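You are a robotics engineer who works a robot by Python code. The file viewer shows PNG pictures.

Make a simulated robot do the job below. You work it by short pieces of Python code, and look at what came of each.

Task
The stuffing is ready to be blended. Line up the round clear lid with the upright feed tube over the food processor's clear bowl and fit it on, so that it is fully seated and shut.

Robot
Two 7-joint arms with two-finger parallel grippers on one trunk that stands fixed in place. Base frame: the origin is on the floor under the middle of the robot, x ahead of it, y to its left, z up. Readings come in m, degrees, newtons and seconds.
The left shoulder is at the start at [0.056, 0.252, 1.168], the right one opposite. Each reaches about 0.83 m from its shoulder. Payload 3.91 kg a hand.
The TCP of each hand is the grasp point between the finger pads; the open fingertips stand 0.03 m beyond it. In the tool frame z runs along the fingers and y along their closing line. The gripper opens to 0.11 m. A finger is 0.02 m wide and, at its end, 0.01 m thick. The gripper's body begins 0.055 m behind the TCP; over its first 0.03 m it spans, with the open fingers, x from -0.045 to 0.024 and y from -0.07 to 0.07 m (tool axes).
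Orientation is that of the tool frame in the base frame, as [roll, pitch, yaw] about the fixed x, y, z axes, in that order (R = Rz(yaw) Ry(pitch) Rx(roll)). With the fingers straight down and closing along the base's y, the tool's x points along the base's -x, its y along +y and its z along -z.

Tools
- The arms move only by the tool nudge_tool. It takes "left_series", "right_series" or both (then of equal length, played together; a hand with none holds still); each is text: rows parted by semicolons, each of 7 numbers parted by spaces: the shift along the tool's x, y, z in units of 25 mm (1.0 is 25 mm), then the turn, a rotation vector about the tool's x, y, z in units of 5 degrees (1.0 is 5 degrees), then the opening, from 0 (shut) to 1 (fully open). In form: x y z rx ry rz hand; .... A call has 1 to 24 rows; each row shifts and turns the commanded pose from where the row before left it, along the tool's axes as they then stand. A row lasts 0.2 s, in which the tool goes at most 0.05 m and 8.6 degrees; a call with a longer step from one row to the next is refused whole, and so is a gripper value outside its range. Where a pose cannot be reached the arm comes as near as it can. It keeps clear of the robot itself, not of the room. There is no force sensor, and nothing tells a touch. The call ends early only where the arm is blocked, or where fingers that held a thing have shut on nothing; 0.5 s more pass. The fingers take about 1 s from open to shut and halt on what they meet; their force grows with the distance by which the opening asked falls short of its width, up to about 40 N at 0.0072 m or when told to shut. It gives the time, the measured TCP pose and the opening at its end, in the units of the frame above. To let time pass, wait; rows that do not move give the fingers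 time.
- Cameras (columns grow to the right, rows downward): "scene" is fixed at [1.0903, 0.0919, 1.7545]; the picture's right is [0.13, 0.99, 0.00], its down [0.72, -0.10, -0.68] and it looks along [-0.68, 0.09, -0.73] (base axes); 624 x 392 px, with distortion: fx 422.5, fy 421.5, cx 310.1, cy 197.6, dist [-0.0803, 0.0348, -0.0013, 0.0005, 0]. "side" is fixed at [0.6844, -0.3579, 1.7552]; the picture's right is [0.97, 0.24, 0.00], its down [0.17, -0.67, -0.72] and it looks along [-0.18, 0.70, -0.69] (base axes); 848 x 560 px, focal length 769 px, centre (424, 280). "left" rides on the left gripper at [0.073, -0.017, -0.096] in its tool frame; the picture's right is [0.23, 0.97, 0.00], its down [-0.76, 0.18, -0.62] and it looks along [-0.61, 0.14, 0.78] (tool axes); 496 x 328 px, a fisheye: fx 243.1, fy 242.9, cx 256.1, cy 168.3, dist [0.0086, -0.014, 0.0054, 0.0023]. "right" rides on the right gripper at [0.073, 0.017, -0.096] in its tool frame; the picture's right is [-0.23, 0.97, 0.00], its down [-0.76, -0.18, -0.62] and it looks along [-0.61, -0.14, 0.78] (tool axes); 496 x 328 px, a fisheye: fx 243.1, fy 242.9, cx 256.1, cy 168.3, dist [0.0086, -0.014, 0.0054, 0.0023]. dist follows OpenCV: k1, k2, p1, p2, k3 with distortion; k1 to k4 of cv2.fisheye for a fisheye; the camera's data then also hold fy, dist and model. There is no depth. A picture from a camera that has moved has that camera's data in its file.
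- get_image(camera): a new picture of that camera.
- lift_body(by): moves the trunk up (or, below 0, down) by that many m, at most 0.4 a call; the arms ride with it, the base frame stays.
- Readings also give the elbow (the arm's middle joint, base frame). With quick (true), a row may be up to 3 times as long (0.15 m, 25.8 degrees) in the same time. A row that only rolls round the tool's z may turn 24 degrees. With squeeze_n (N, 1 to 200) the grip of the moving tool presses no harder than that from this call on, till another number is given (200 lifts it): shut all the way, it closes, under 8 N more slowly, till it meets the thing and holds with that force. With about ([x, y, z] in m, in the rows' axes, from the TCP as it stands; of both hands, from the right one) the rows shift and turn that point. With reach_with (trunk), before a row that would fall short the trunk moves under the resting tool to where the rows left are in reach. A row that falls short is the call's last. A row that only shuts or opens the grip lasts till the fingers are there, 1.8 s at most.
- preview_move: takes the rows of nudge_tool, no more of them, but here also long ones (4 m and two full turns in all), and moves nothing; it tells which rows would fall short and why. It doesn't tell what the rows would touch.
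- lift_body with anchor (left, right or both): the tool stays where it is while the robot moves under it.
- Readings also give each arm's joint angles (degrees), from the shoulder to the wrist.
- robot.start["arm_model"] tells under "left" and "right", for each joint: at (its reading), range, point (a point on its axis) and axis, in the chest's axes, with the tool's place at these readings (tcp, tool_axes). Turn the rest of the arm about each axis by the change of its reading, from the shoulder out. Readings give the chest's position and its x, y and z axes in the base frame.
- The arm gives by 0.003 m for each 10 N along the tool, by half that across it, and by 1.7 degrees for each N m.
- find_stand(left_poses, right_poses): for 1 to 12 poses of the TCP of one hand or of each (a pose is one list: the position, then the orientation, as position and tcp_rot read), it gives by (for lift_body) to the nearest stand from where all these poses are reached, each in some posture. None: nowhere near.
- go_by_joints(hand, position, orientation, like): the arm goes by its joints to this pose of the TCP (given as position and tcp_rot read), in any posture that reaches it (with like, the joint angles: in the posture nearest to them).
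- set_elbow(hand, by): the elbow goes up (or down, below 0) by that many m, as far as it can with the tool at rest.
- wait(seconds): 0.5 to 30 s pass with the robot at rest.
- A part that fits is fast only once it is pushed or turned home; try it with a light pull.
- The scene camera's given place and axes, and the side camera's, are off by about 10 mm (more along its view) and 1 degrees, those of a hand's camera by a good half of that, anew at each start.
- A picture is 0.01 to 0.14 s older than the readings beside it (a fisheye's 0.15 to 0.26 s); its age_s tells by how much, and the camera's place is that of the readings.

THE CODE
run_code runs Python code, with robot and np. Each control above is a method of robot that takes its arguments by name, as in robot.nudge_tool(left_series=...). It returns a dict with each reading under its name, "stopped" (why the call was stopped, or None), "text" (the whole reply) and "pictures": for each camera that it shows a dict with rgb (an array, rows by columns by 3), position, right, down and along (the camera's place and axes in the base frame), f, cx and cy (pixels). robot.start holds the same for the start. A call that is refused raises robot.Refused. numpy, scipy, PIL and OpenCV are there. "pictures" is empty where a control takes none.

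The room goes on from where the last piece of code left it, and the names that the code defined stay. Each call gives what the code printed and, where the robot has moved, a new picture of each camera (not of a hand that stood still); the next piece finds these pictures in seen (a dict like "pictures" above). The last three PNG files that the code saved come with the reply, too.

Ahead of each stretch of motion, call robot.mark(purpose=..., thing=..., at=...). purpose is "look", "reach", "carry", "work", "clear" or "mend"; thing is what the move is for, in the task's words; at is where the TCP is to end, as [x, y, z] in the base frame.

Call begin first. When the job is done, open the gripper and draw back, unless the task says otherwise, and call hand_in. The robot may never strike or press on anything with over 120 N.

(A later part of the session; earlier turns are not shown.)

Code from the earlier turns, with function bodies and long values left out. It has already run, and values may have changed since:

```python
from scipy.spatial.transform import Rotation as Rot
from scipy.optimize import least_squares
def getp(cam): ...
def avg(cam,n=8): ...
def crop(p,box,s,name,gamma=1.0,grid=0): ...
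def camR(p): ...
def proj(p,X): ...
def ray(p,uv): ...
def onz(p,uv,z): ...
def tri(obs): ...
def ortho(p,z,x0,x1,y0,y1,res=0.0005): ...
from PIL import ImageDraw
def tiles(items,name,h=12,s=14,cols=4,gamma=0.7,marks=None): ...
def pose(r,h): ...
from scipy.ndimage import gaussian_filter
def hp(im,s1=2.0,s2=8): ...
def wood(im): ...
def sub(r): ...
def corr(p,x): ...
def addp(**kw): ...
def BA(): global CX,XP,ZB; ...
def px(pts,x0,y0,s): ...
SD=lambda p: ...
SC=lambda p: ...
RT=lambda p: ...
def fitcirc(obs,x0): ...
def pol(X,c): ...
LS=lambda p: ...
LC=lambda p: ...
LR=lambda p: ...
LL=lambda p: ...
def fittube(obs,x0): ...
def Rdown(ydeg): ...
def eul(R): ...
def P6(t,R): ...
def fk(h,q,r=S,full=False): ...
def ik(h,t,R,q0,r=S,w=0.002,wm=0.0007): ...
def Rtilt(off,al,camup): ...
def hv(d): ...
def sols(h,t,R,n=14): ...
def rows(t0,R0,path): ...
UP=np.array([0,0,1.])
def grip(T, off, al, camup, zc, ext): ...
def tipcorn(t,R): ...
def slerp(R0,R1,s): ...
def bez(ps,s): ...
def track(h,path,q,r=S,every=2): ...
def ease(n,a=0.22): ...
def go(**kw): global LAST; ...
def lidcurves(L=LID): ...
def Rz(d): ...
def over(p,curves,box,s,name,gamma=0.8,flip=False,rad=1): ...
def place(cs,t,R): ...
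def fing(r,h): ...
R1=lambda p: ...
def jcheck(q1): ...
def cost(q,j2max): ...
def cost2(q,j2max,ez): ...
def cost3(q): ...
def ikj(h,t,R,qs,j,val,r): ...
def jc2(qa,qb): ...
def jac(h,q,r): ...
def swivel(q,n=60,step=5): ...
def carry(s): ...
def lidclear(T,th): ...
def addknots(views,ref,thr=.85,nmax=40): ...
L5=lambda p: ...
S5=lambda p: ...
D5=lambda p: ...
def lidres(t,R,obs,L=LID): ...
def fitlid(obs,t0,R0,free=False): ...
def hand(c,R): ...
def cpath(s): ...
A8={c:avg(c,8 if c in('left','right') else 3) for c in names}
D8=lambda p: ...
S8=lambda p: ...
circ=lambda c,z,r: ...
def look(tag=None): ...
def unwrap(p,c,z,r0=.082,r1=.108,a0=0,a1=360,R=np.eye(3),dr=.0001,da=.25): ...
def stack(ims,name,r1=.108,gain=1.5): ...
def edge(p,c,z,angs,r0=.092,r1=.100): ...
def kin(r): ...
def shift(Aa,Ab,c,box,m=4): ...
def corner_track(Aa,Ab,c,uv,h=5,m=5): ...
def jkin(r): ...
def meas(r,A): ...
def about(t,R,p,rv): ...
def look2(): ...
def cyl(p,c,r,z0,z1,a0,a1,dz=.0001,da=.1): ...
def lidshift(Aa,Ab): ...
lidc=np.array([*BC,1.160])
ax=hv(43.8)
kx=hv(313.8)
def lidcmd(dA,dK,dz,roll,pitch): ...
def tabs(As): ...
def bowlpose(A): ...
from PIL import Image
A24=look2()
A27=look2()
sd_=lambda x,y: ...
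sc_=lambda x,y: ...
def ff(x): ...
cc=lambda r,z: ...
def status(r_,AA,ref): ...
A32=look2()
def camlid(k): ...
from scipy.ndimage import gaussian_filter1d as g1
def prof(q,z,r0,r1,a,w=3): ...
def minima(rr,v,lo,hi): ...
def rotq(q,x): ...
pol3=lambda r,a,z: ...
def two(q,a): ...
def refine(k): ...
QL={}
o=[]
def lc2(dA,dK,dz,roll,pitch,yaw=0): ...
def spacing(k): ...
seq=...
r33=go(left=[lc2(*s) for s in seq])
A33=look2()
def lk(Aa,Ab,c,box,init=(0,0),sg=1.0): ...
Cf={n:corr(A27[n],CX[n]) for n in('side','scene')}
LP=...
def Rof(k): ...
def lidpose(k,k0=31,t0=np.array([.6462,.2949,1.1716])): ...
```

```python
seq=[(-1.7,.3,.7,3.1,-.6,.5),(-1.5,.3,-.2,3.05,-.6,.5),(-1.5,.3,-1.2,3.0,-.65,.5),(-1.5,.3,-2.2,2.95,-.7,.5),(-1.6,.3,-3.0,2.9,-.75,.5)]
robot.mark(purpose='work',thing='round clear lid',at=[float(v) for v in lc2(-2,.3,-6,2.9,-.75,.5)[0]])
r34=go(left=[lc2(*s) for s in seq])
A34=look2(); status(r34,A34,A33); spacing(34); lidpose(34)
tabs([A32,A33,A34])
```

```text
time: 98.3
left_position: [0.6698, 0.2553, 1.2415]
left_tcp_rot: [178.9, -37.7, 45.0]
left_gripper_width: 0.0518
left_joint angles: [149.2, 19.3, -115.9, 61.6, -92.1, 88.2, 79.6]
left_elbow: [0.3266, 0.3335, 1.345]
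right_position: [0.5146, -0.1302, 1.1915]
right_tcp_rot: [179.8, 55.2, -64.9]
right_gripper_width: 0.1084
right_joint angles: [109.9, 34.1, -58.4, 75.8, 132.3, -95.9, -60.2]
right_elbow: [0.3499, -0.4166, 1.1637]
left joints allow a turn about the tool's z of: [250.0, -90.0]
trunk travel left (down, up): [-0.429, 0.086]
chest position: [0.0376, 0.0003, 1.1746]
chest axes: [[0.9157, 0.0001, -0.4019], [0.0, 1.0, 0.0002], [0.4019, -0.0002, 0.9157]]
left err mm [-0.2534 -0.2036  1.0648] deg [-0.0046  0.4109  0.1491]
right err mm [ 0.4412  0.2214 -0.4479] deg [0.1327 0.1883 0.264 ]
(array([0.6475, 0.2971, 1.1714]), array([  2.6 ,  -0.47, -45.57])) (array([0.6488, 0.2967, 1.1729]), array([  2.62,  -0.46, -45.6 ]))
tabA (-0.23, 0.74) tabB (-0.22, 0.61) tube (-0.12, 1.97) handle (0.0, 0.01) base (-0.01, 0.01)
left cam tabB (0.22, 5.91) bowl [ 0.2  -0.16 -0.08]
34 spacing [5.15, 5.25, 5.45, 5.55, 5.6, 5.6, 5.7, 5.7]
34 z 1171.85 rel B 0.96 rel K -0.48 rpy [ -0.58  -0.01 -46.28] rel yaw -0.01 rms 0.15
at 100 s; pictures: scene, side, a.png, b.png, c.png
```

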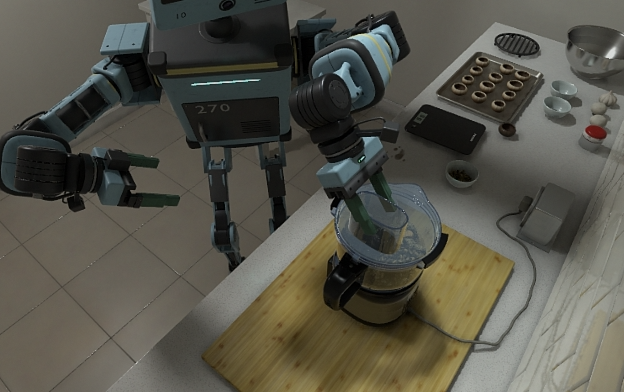

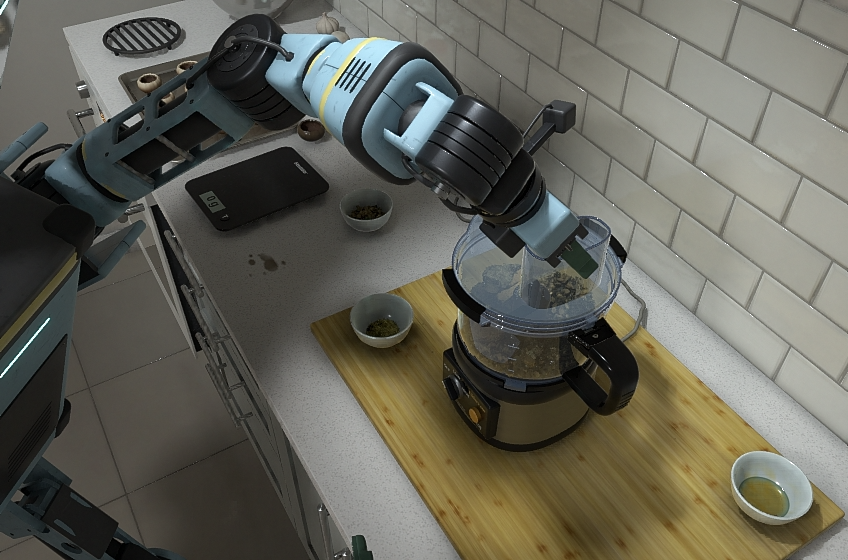

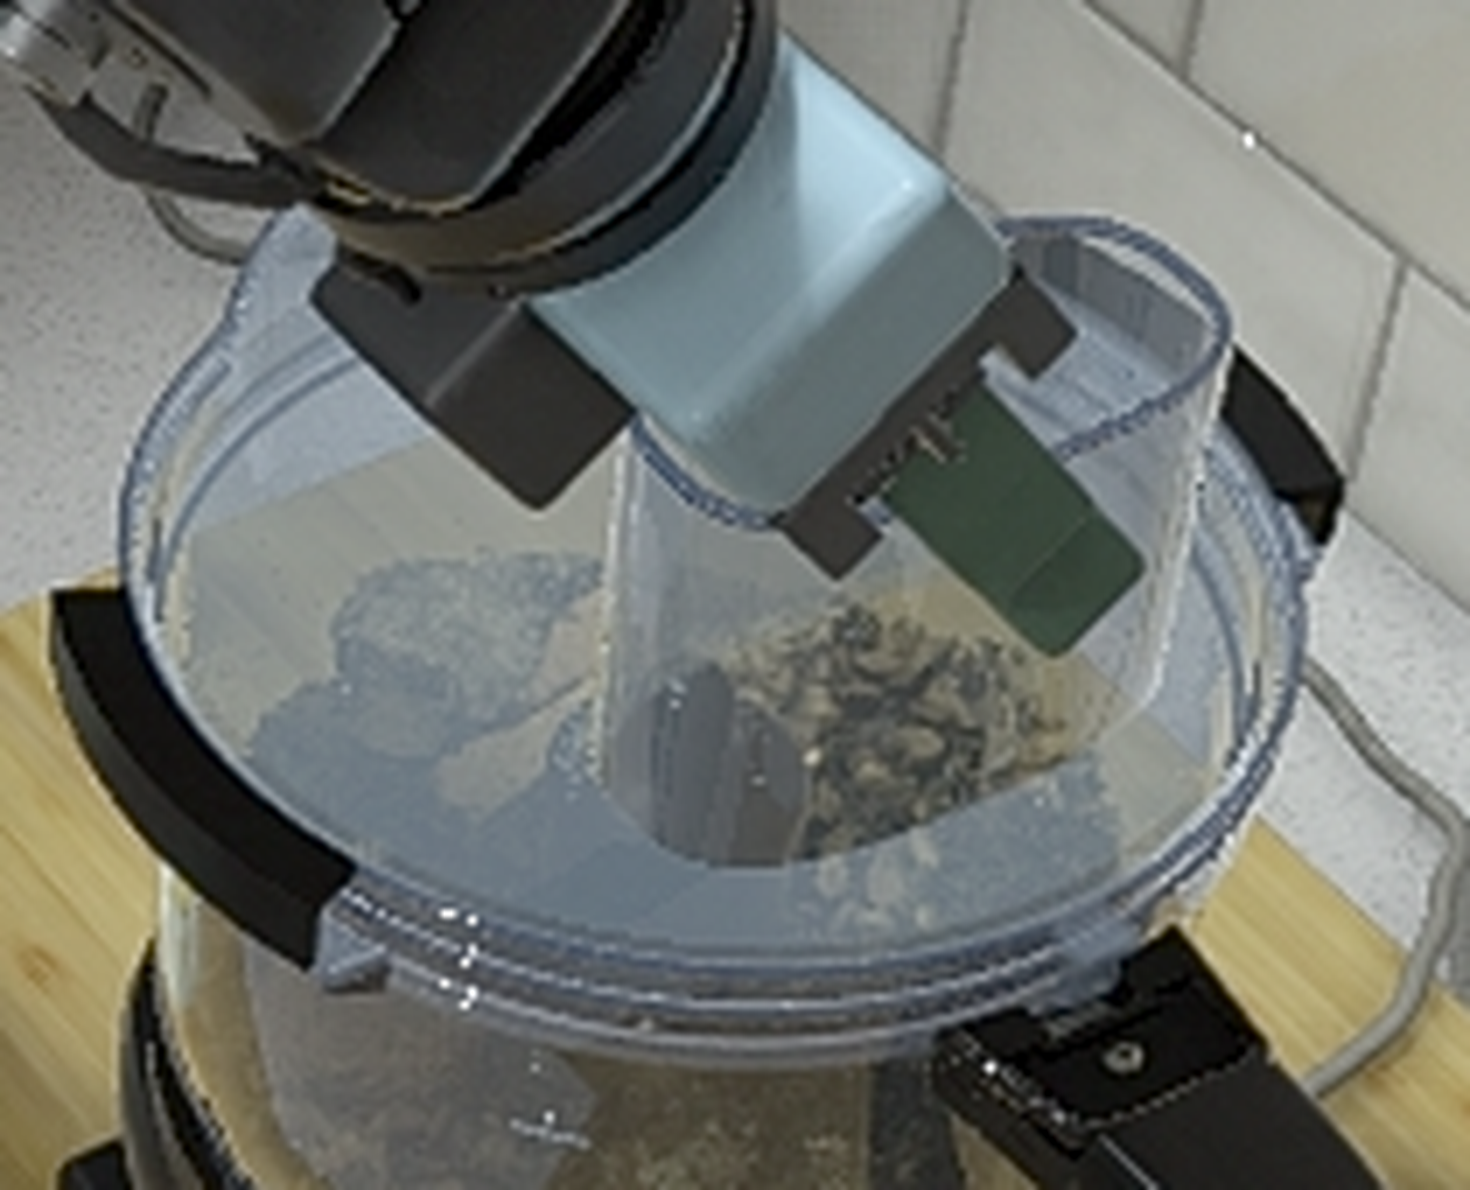

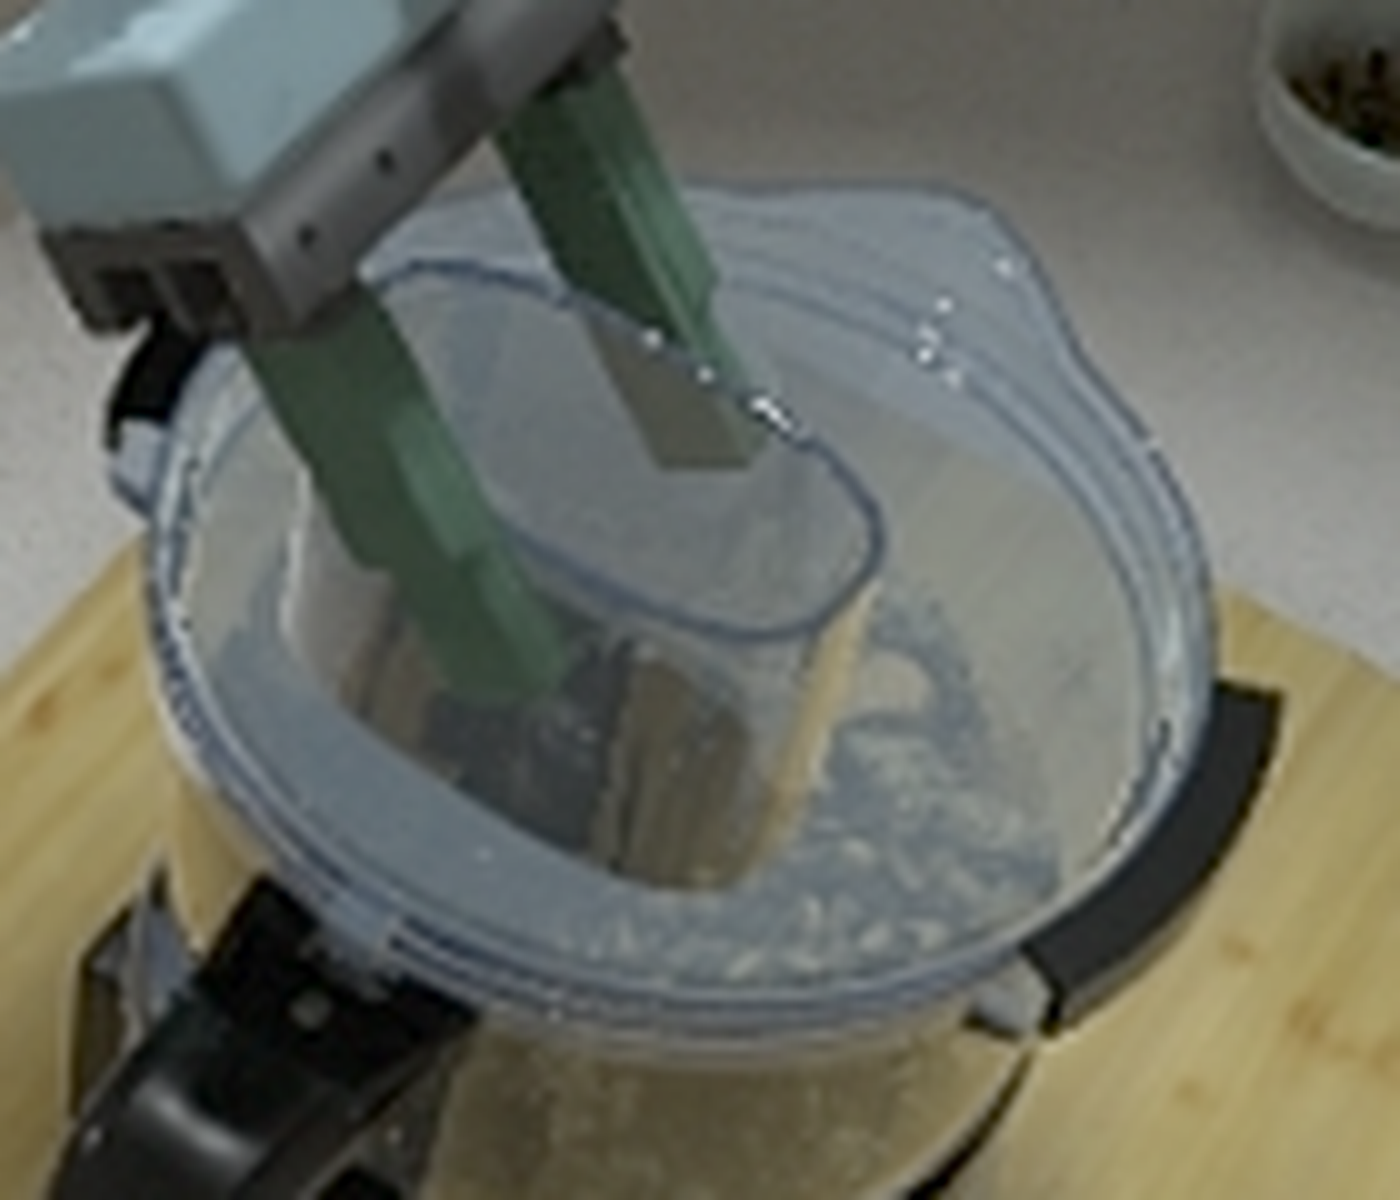

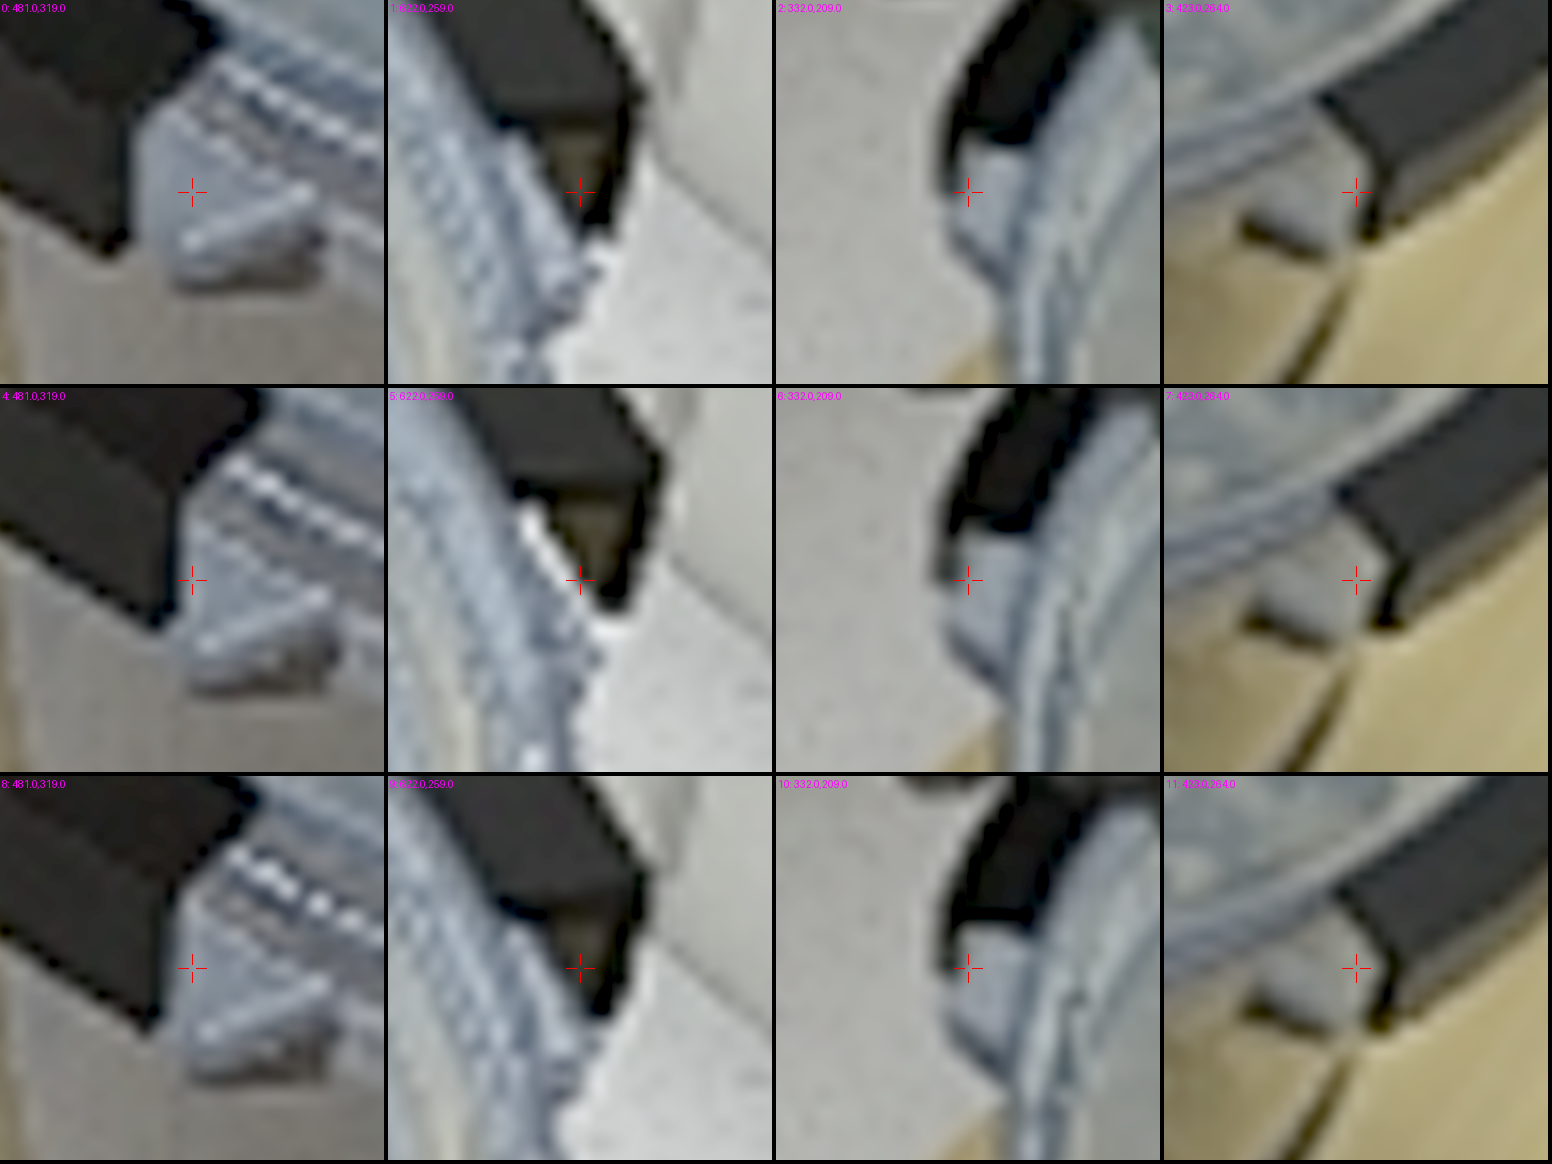

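```python
seq=[(-.8,.4,-2.0,2.6,-.7,.5),(0,.5,-1.3,2.4,-.6,.5),(.8,.5,-.9,2.25,-.6,.5),(1.3,.5,-.7,2.2,-.6,.5)]
r35=go(left=[lc2(*s) for s in seq])
A35=look2(); status(r35,A35,A34); spacing(35); lidpose(35)
tabs([A32,A34,A35])
import os
os.remove('a.png'); os.remove('b.png')
```

```text
time: 103.3
left_position: [0.6696, 0.2554, 1.2414]
left_tcp_rot: [178.9, -37.7, 44.9]
left_gripper_width: 0.0518
left_joint angles: [149.3, 19.4, -115.8, 61.8, -92.1, 88.3, 79.6]
left_elbow: [0.3249, 0.3368, 1.3442]
right_position: [0.5142, -0.1307, 1.1922]
right_tcp_rot: [179.7, 55.2, -64.9]
right_gripper_width: 0.1084
right_joint angles: [109.9, 34.1, -58.4, 75.8, 132.3, -95.9, -60.2]
right_elbow: [0.3499, -0.4166, 1.1637]
left joints allow a turn about the tool's z of: [250.0, -90.0]
trunk travel left (down, up): [-0.429, 0.086]
chest position: [0.0375, 0.0003, 1.1745]
chest axes: [[0.9154, -0.0001, -0.4026], [0.0, 1.0, -0.0002], [0.4026, 0.0002, 0.9154]]
left err mm [ 0.6007  1.5095 -1.3715] deg [ 0.3776 -0.1947  0.0485]
right err mm [ 0.0412 -0.2786  0.2521] deg [0.1085 0.2402 0.346 ]
(array([0.6474, 0.2972, 1.1713]), array([  2.6 ,  -0.47, -45.67])) (array([0.648 , 0.2966, 1.1737]), array([  2.6 ,  -0.46, -45.68]))
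tabA (-0.07, 0.02) tabB (0.01, 0.08) tube (-0.1, 0.01) handle (-0.09, 0.08) base (-0.02, 0.01)
left cam tabB (0.09, 5.99) bowl [ 0.06 -0.18 -0.07]
35 spacing [5.05, 5.2, 5.3, 5.35, 5.35, 5.25, 5.35, 5.2]
35 z 1171.75 rel B 0.99 rel K -0.52 rpy [ -0.63  -0.01 -46.38] rel yaw -0.1 rms 0.15
at 105 s; pictures: scene, side, c.png
```

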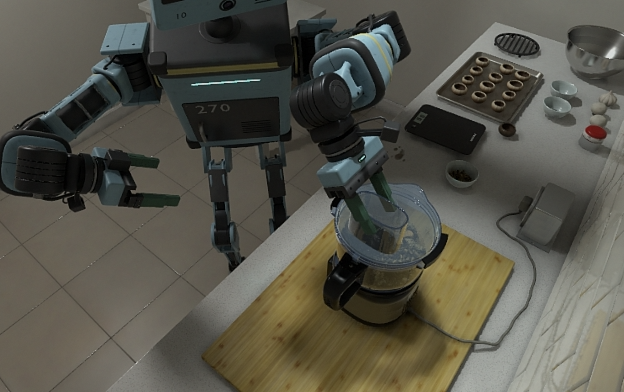

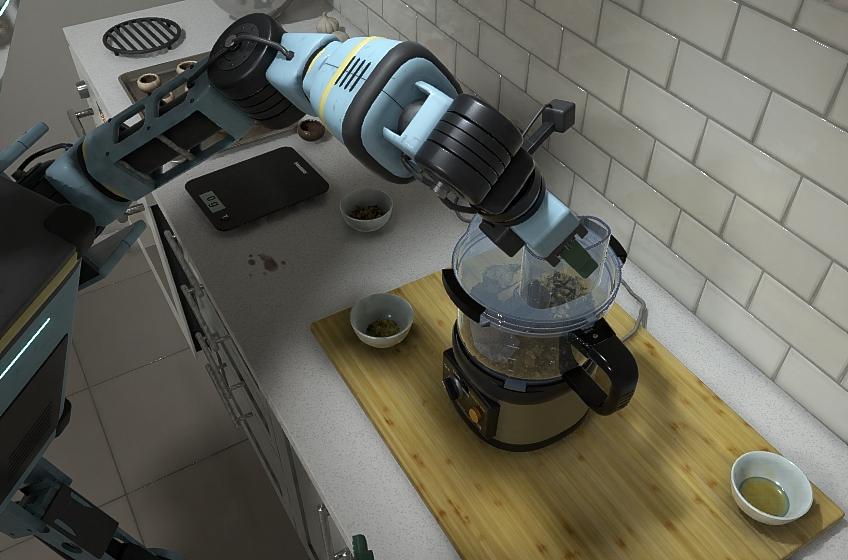

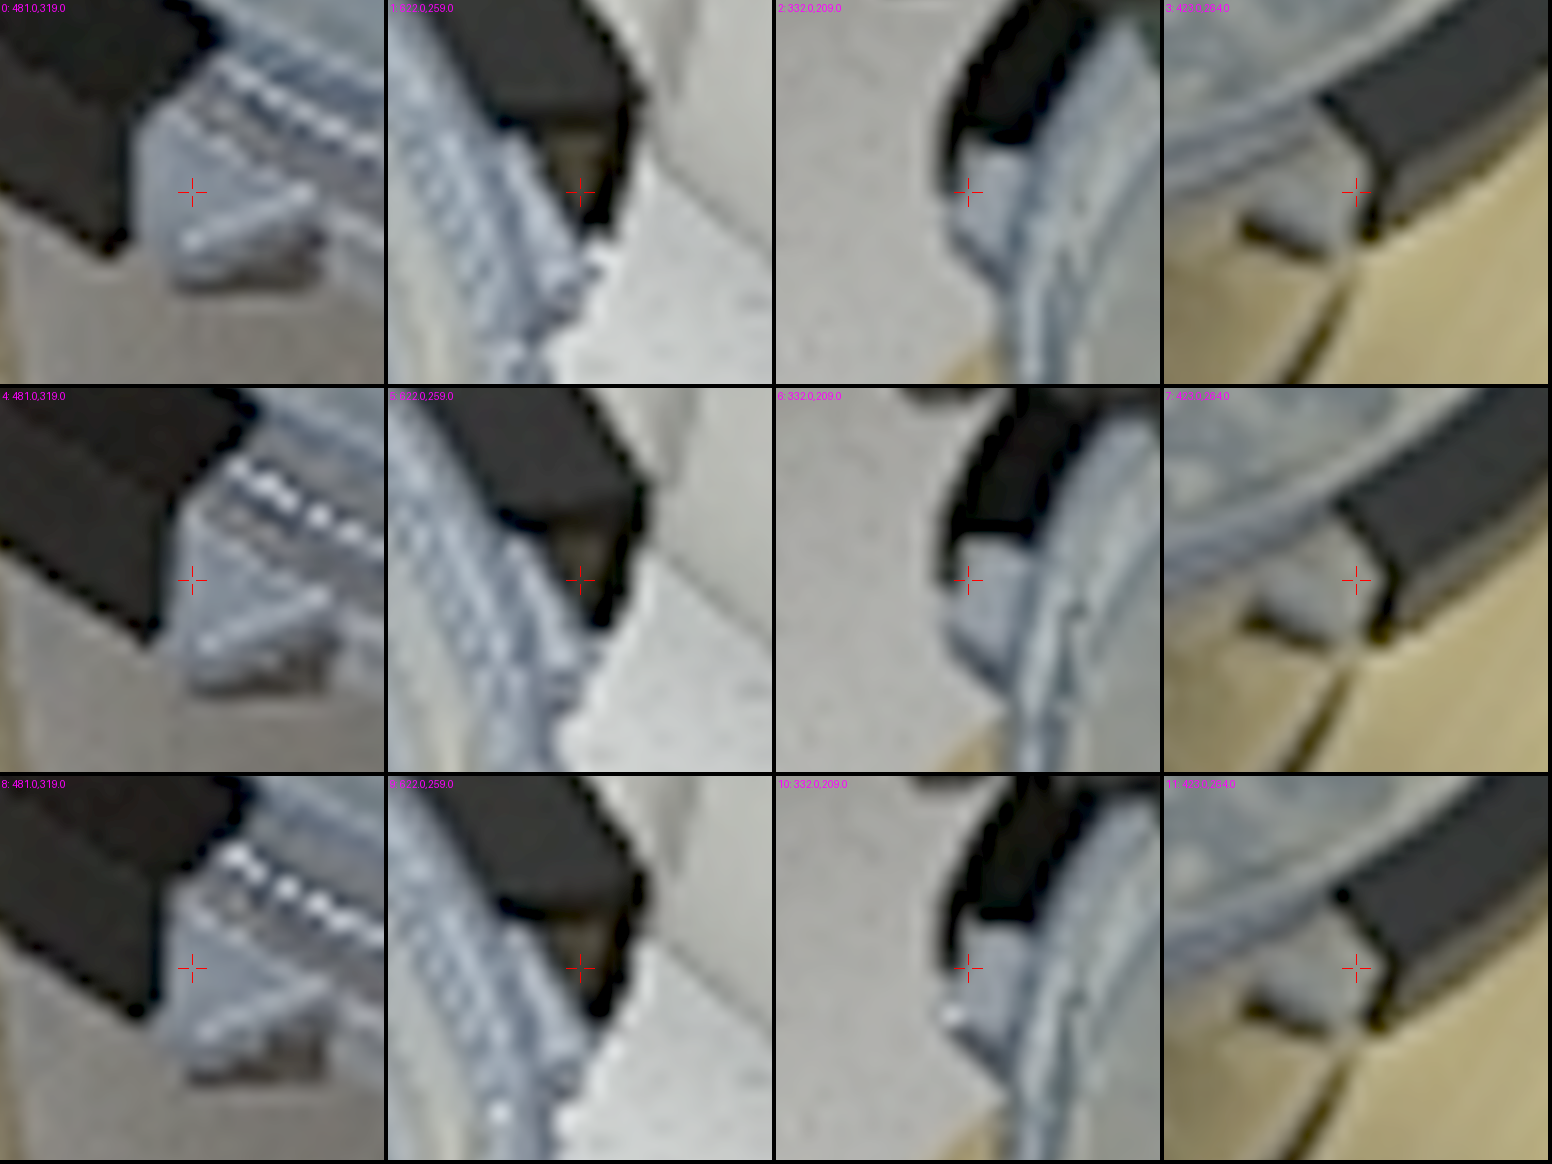

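```python
seq=[(.3,.4,.5,2.7,-.6,.5),(-.6,.4,1.6,3.1,-.6,.5),(-1.0,.4,2.2,3.25,-.6,.5),(-1.0,.4,1.3,3.25,-.6,.5),(-1.0,.4,.4,3.25,-.6,.5),(-1.0,.4,-.3,3.25,-.6,.5)]
robot.mark(purpose='mend',thing='round clear lid',at=[float(v) for v in lc2(*seq[-1])[0]])
r36=go(left=[lc2(*s) for s in seq])
A36=look2(); status(r36,A36,A35); spacing(36); lidpose(36)
tabs([A32,A35,A36]); os.remove('a.png'); os.remove('b.png')
```

```text
time: 106.7
left_position: [0.6695, 0.2542, 1.2428]
left_tcp_rot: [178.6, -38.2, 44.9]
left_gripper_width: 0.0518
left_joint angles: [149.4, 19.4, -115.8, 62.2, -92.6, 88.0, 80.1]
left_elbow: [0.3248, 0.3337, 1.3458]
right_position: [0.5138, -0.1309, 1.1924]
right_tcp_rot: [179.8, 55.2, -64.9]
right_gripper_width: 0.1084
right_joint angles: [109.9, 34.0, -58.4, 75.8, 132.3, -95.9, -60.2]
right_elbow: [0.3499, -0.4166, 1.1637]
left joints allow a turn about the tool's z of: [250.0, -90.0]
trunk travel left (down, up): [-0.429, 0.086]
chest position: [0.037, 0.0001, 1.1746]
chest axes: [[0.9156, 0.0, -0.4021], [0.0, 1.0, 0.0], [0.4021, 0.0, 0.9156]]
left err mm [ 0.0139 -0.3037 -0.1398] deg [-0.1699  0.0359 -0.1409]
right err mm [-0.3588 -0.4786  0.4521] deg [0.1327 0.1883 0.264 ]
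(array([0.6481, 0.2963, 1.1726]), array([  3.11,  -0.7 , -45.86])) (array([0.6494, 0.2957, 1.1745]), array([  3.21,  -0.76, -45.75]))
tabA (0.08, -0.0) tabB (0.0, -0.42) tube (-0.07, -0.9) handle (-0.01, 0.03) base (-0.02, 0.01)
left cam tabB (0.18, 6.01) bowl [-0.01 -0.27 -0.08]
36 spacing [6.2, 6.15, 6.1, 5.95, 5.75, 5.5, 5.25, 4.95]
36 z 1172.72 rel B 1.05 rel K 0.12 rpy [ -0.07  -0.28 -46.51] rel yaw -0.23 rms 0.2
at 108 s; pictures: scene, side, c.png
```

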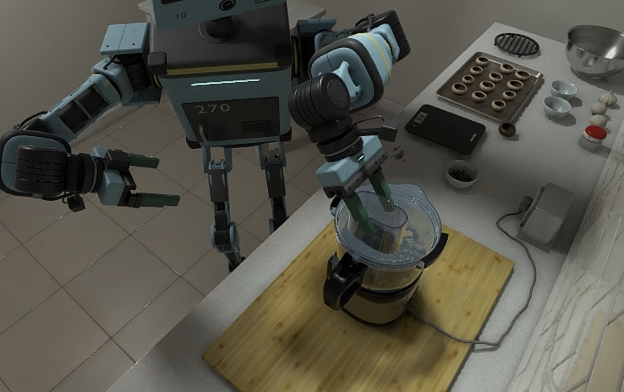

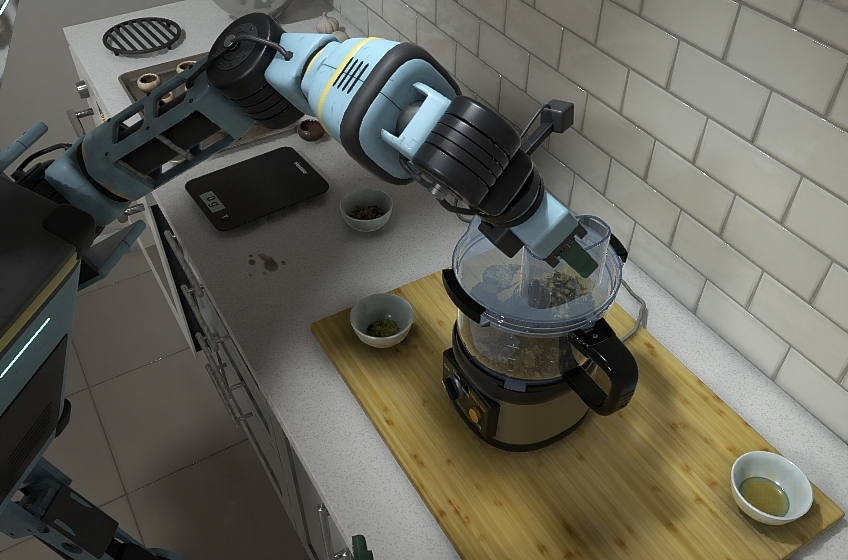

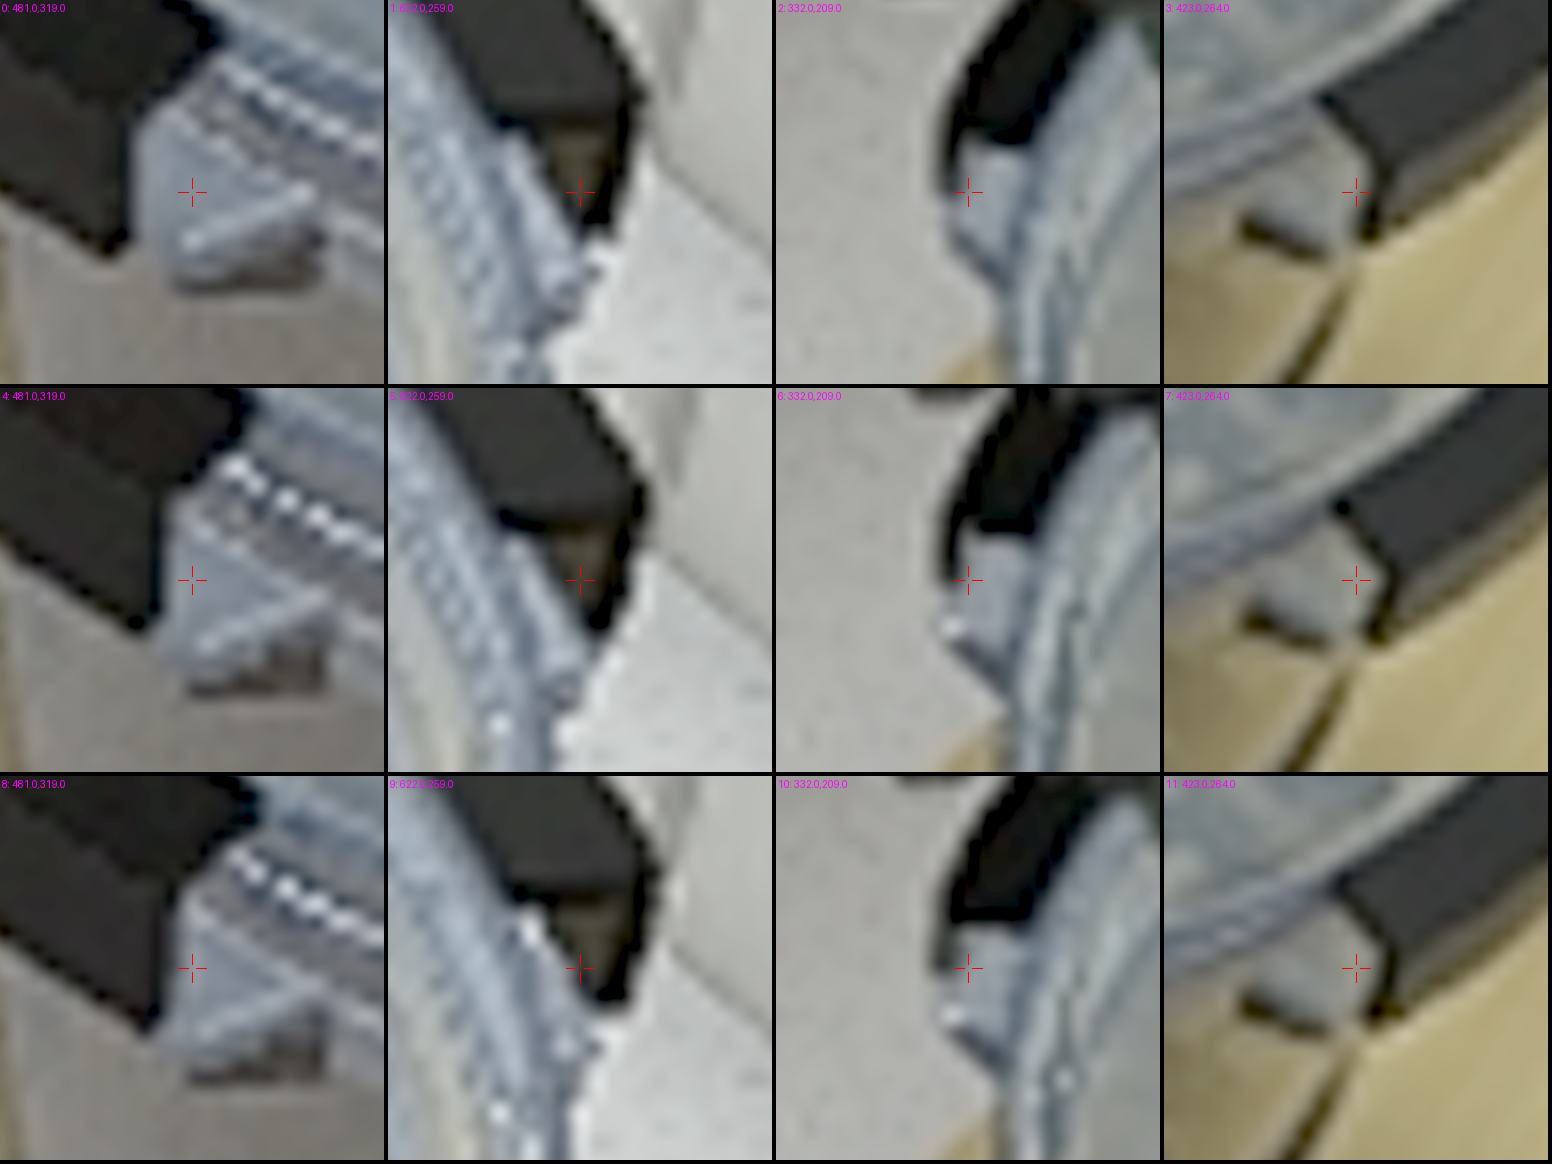

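```python
seq=[(-.6,.35,.7,3.25,-.55,.6),(-.2,.3,1.5,3.25,-.5,.7),(.1,.3,1.7,3.25,-.5,.7)]
r37=go(left=[lc2(*s) for s in seq])
A37=look2(); status(r37,A37,A36); spacing(37); lidpose(37)
tabs([A32,A36,A37]); os.remove('a.png'); os.remove('b.png')
```

```text
time: 111.6
left_position: [0.669, 0.2534, 1.2437]
left_tcp_rot: [178.5, -38.3, 45.0]
left_gripper_width: 0.0518
left_joint angles: [149.6, 19.4, -115.8, 62.3, -92.5, 88.1, 80.2]
left_elbow: [0.325, 0.3349, 1.3439]
right_position: [0.5139, -0.1308, 1.1923]
right_tcp_rot: [179.8, 55.2, -64.9]
right_gripper_width: 0.1084
right_joint angles: [109.9, 34.1, -58.4, 75.8, 132.3, -95.9, -60.2]
right_elbow: [0.3499, -0.4166, 1.1637]
left joints allow a turn about the tool's z of: [250.0, -90.0]
trunk travel left (down, up): [-0.429, 0.086]
chest position: [0.0371, 0.0002, 1.1746]
chest axes: [[0.9155, 0.0, -0.4022], [0.0, 1.0, -0.0001], [0.4022, 0.0001, 0.9155]]
left err mm [ 0.1236 -0.3793 -1.1628] deg [-0.226  -0.1605 -0.3058]
right err mm [-0.2588 -0.3786  0.3521] deg [0.1327 0.1883 0.264 ]
(array([0.6477, 0.2955, 1.1735]), array([  3.21,  -0.77, -45.82])) (array([0.6486, 0.2952, 1.1761]), array([  3.23,  -0.84, -45.7 ]))
tabA (-0.3, -0.01) tabB (-0.18, -0.84) tube (-0.41, -0.78) handle (0.01, 0.0) base (-0.01, 0.0)
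left cam tabB (0.18, 6.02) bowl [ 0.   -0.26 -0.08]
37 spacing [6.25, 6.3, 6.15, 5.95, 5.75, 5.7, 5.65, 5.65]
37 z 1174.22 rel B 0.19 rel K 0.43 rpy [ -0.02  -0.36 -46.46] rel yaw -0.18 rms 0.19
at 113 s; pictures: scene, side, c.png
```

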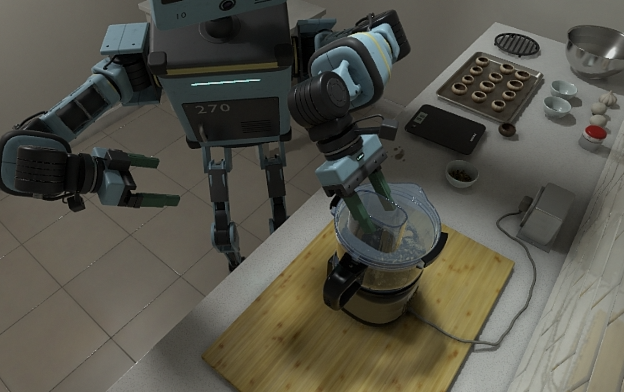

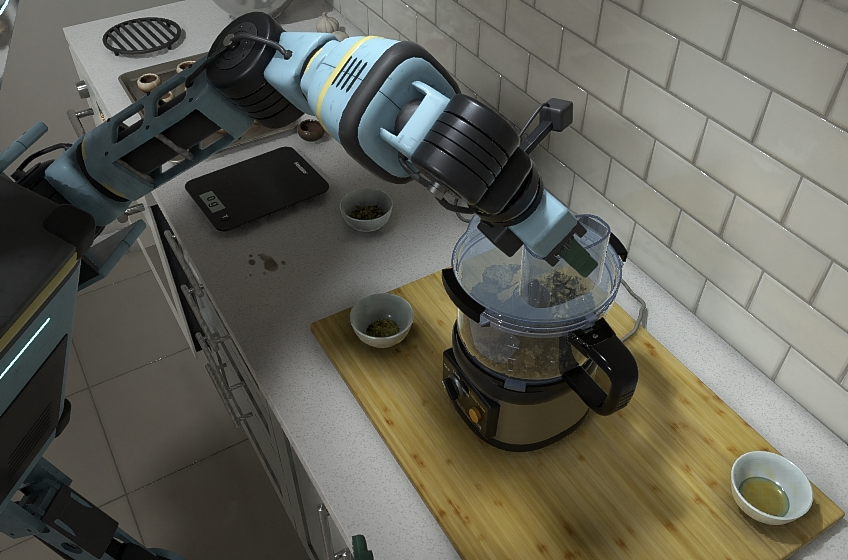

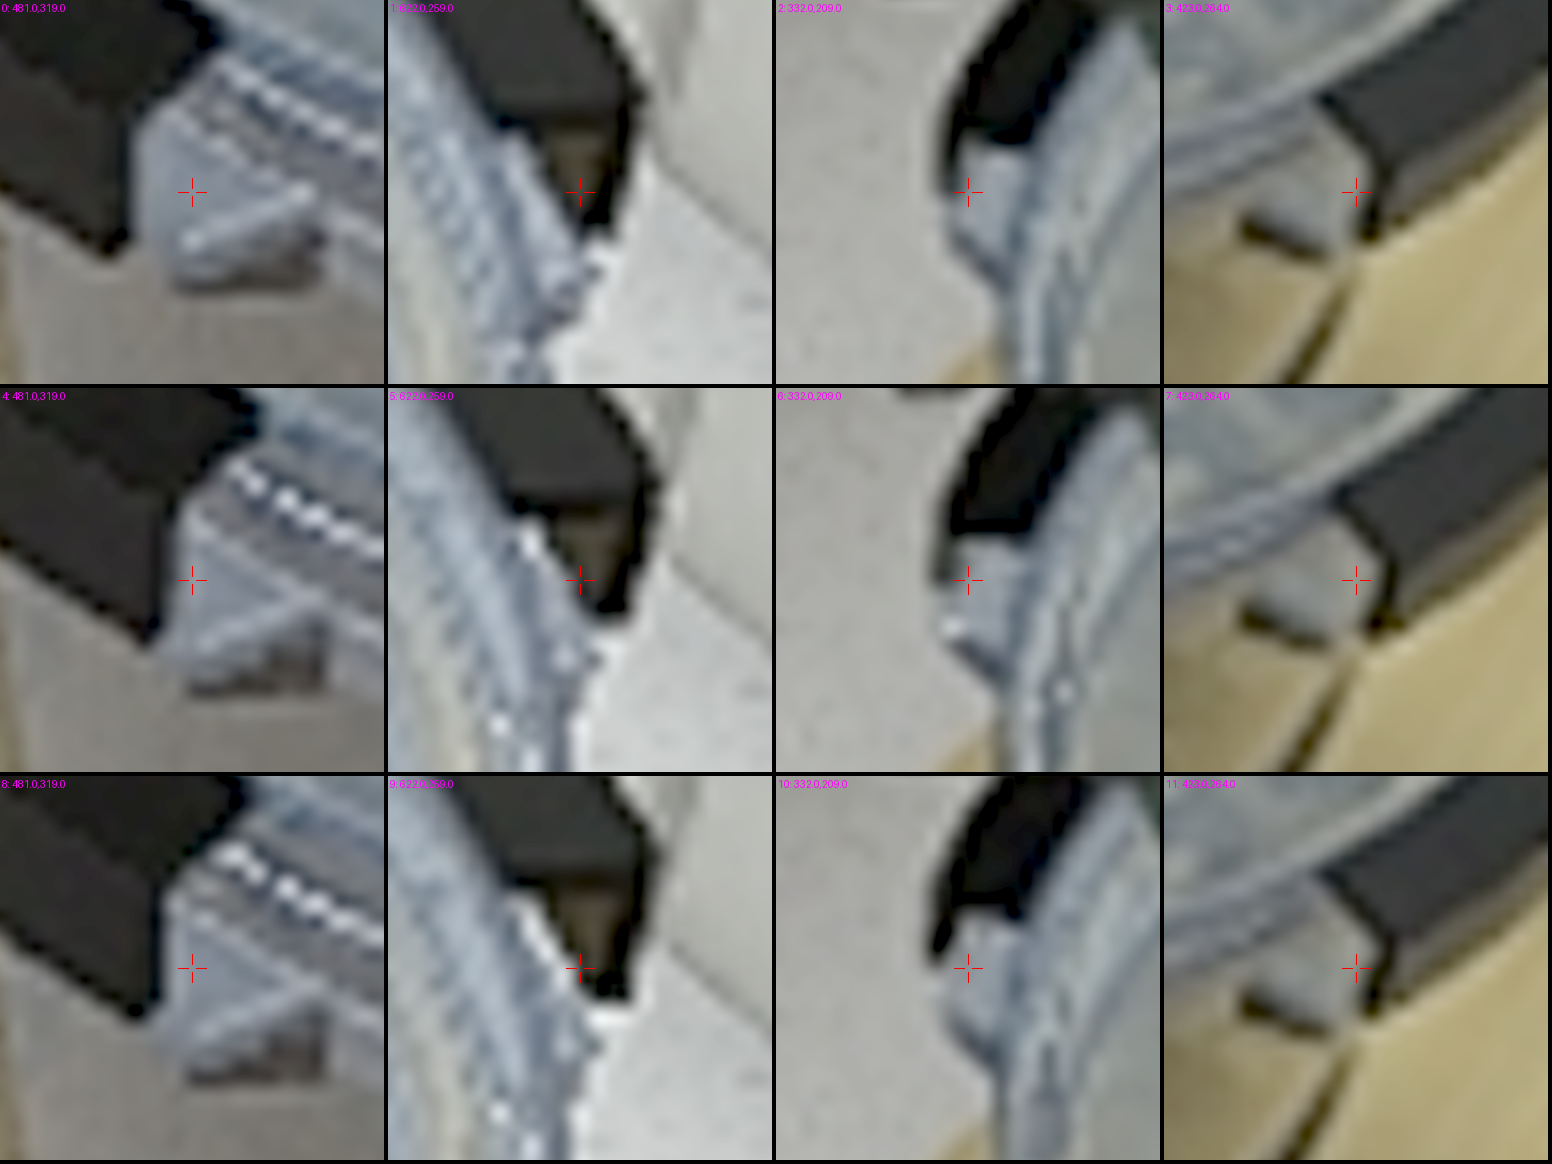

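```python
seq=[(-.25,0,1.2,3.25,-.4,.75),(-.35,-.15,.4,3.25,-.4,.75),(-.35,-.15,-.5,3.25,-.4,.75),(-.4,-.15,-1.4,3.2,-.45,.75),(-.5,-.15,-2.0,3.2,-.5,.75)]
robot.mark(purpose='work',thing='round clear lid',at=[float(v) for v in lc2(-.5,-.15,-6,3.2,-.5,.75)[0]])
r38=go(left=[lc2(*s) for s in seq])
A38=look2(); status(r38,A38,A37); spacing(38); lidpose(38)
tabs([A32,A37,A38]); os.remove('a.png'); os.remove('b.png')
```

```text
time: 115.0
left_position: [0.6676, 0.2548, 1.2421]
left_tcp_rot: [179.0, -38.5, 45.2]
left_gripper_width: 0.0516
left_joint angles: [149.4, 19.3, -116.0, 62.5, -92.8, 88.4, 80.5]
left_elbow: [0.3252, 0.3377, 1.3442]
right_position: [0.5137, -0.1312, 1.1921]
right_tcp_rot: [179.8, 55.2, -64.9]
right_gripper_width: 0.1084
right_joint angles: [109.8, 34.1, -58.4, 75.8, 132.3, -95.9, -60.2]
right_elbow: [0.3453, -0.4158, 1.1624]
left joints allow a turn about the tool's z of: [250.0, -90.0]
trunk travel left (down, up): [-0.429, 0.086]
chest position: [0.0379, -0.0001, 1.1756]
chest axes: [[0.9157, 0.0001, -0.4019], [0.0, 1.0, 0.0003], [0.4019, -0.0003, 0.9157]]
left err mm [-1.4758  0.2094  0.9255] deg [ 0.2277 -0.0595  0.1546]
right err mm [-0.4588 -0.7786  0.1521] deg [0.1327 0.1883 0.264 ]
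(array([0.6458, 0.2973, 1.1722]), array([  3.4 ,  -0.38, -45.31])) (array([0.6477, 0.2962, 1.1736]), array([  3.43,  -0.3 , -45.39]))
tabA (-0.59, 0.61) tabB (0.08, -0.12) tube (-0.7, 0.73) handle (0.0, -0.0) base (-0.01, 0.01)
left cam tabB (0.13, 6.07) bowl [-0.26 -0.2  -0.03]
38 spacing [5.4, 5.65, 6.05, 6.15, 6.2, 6.2, 6.3, 6.0]
38 z 1172.38 rel B 0.2 rel K -0.5 rpy [  0.15   0.11 -46.05] rel yaw 0.18 rms 0.18
at 117 s; pictures: scene, side, c.png
```

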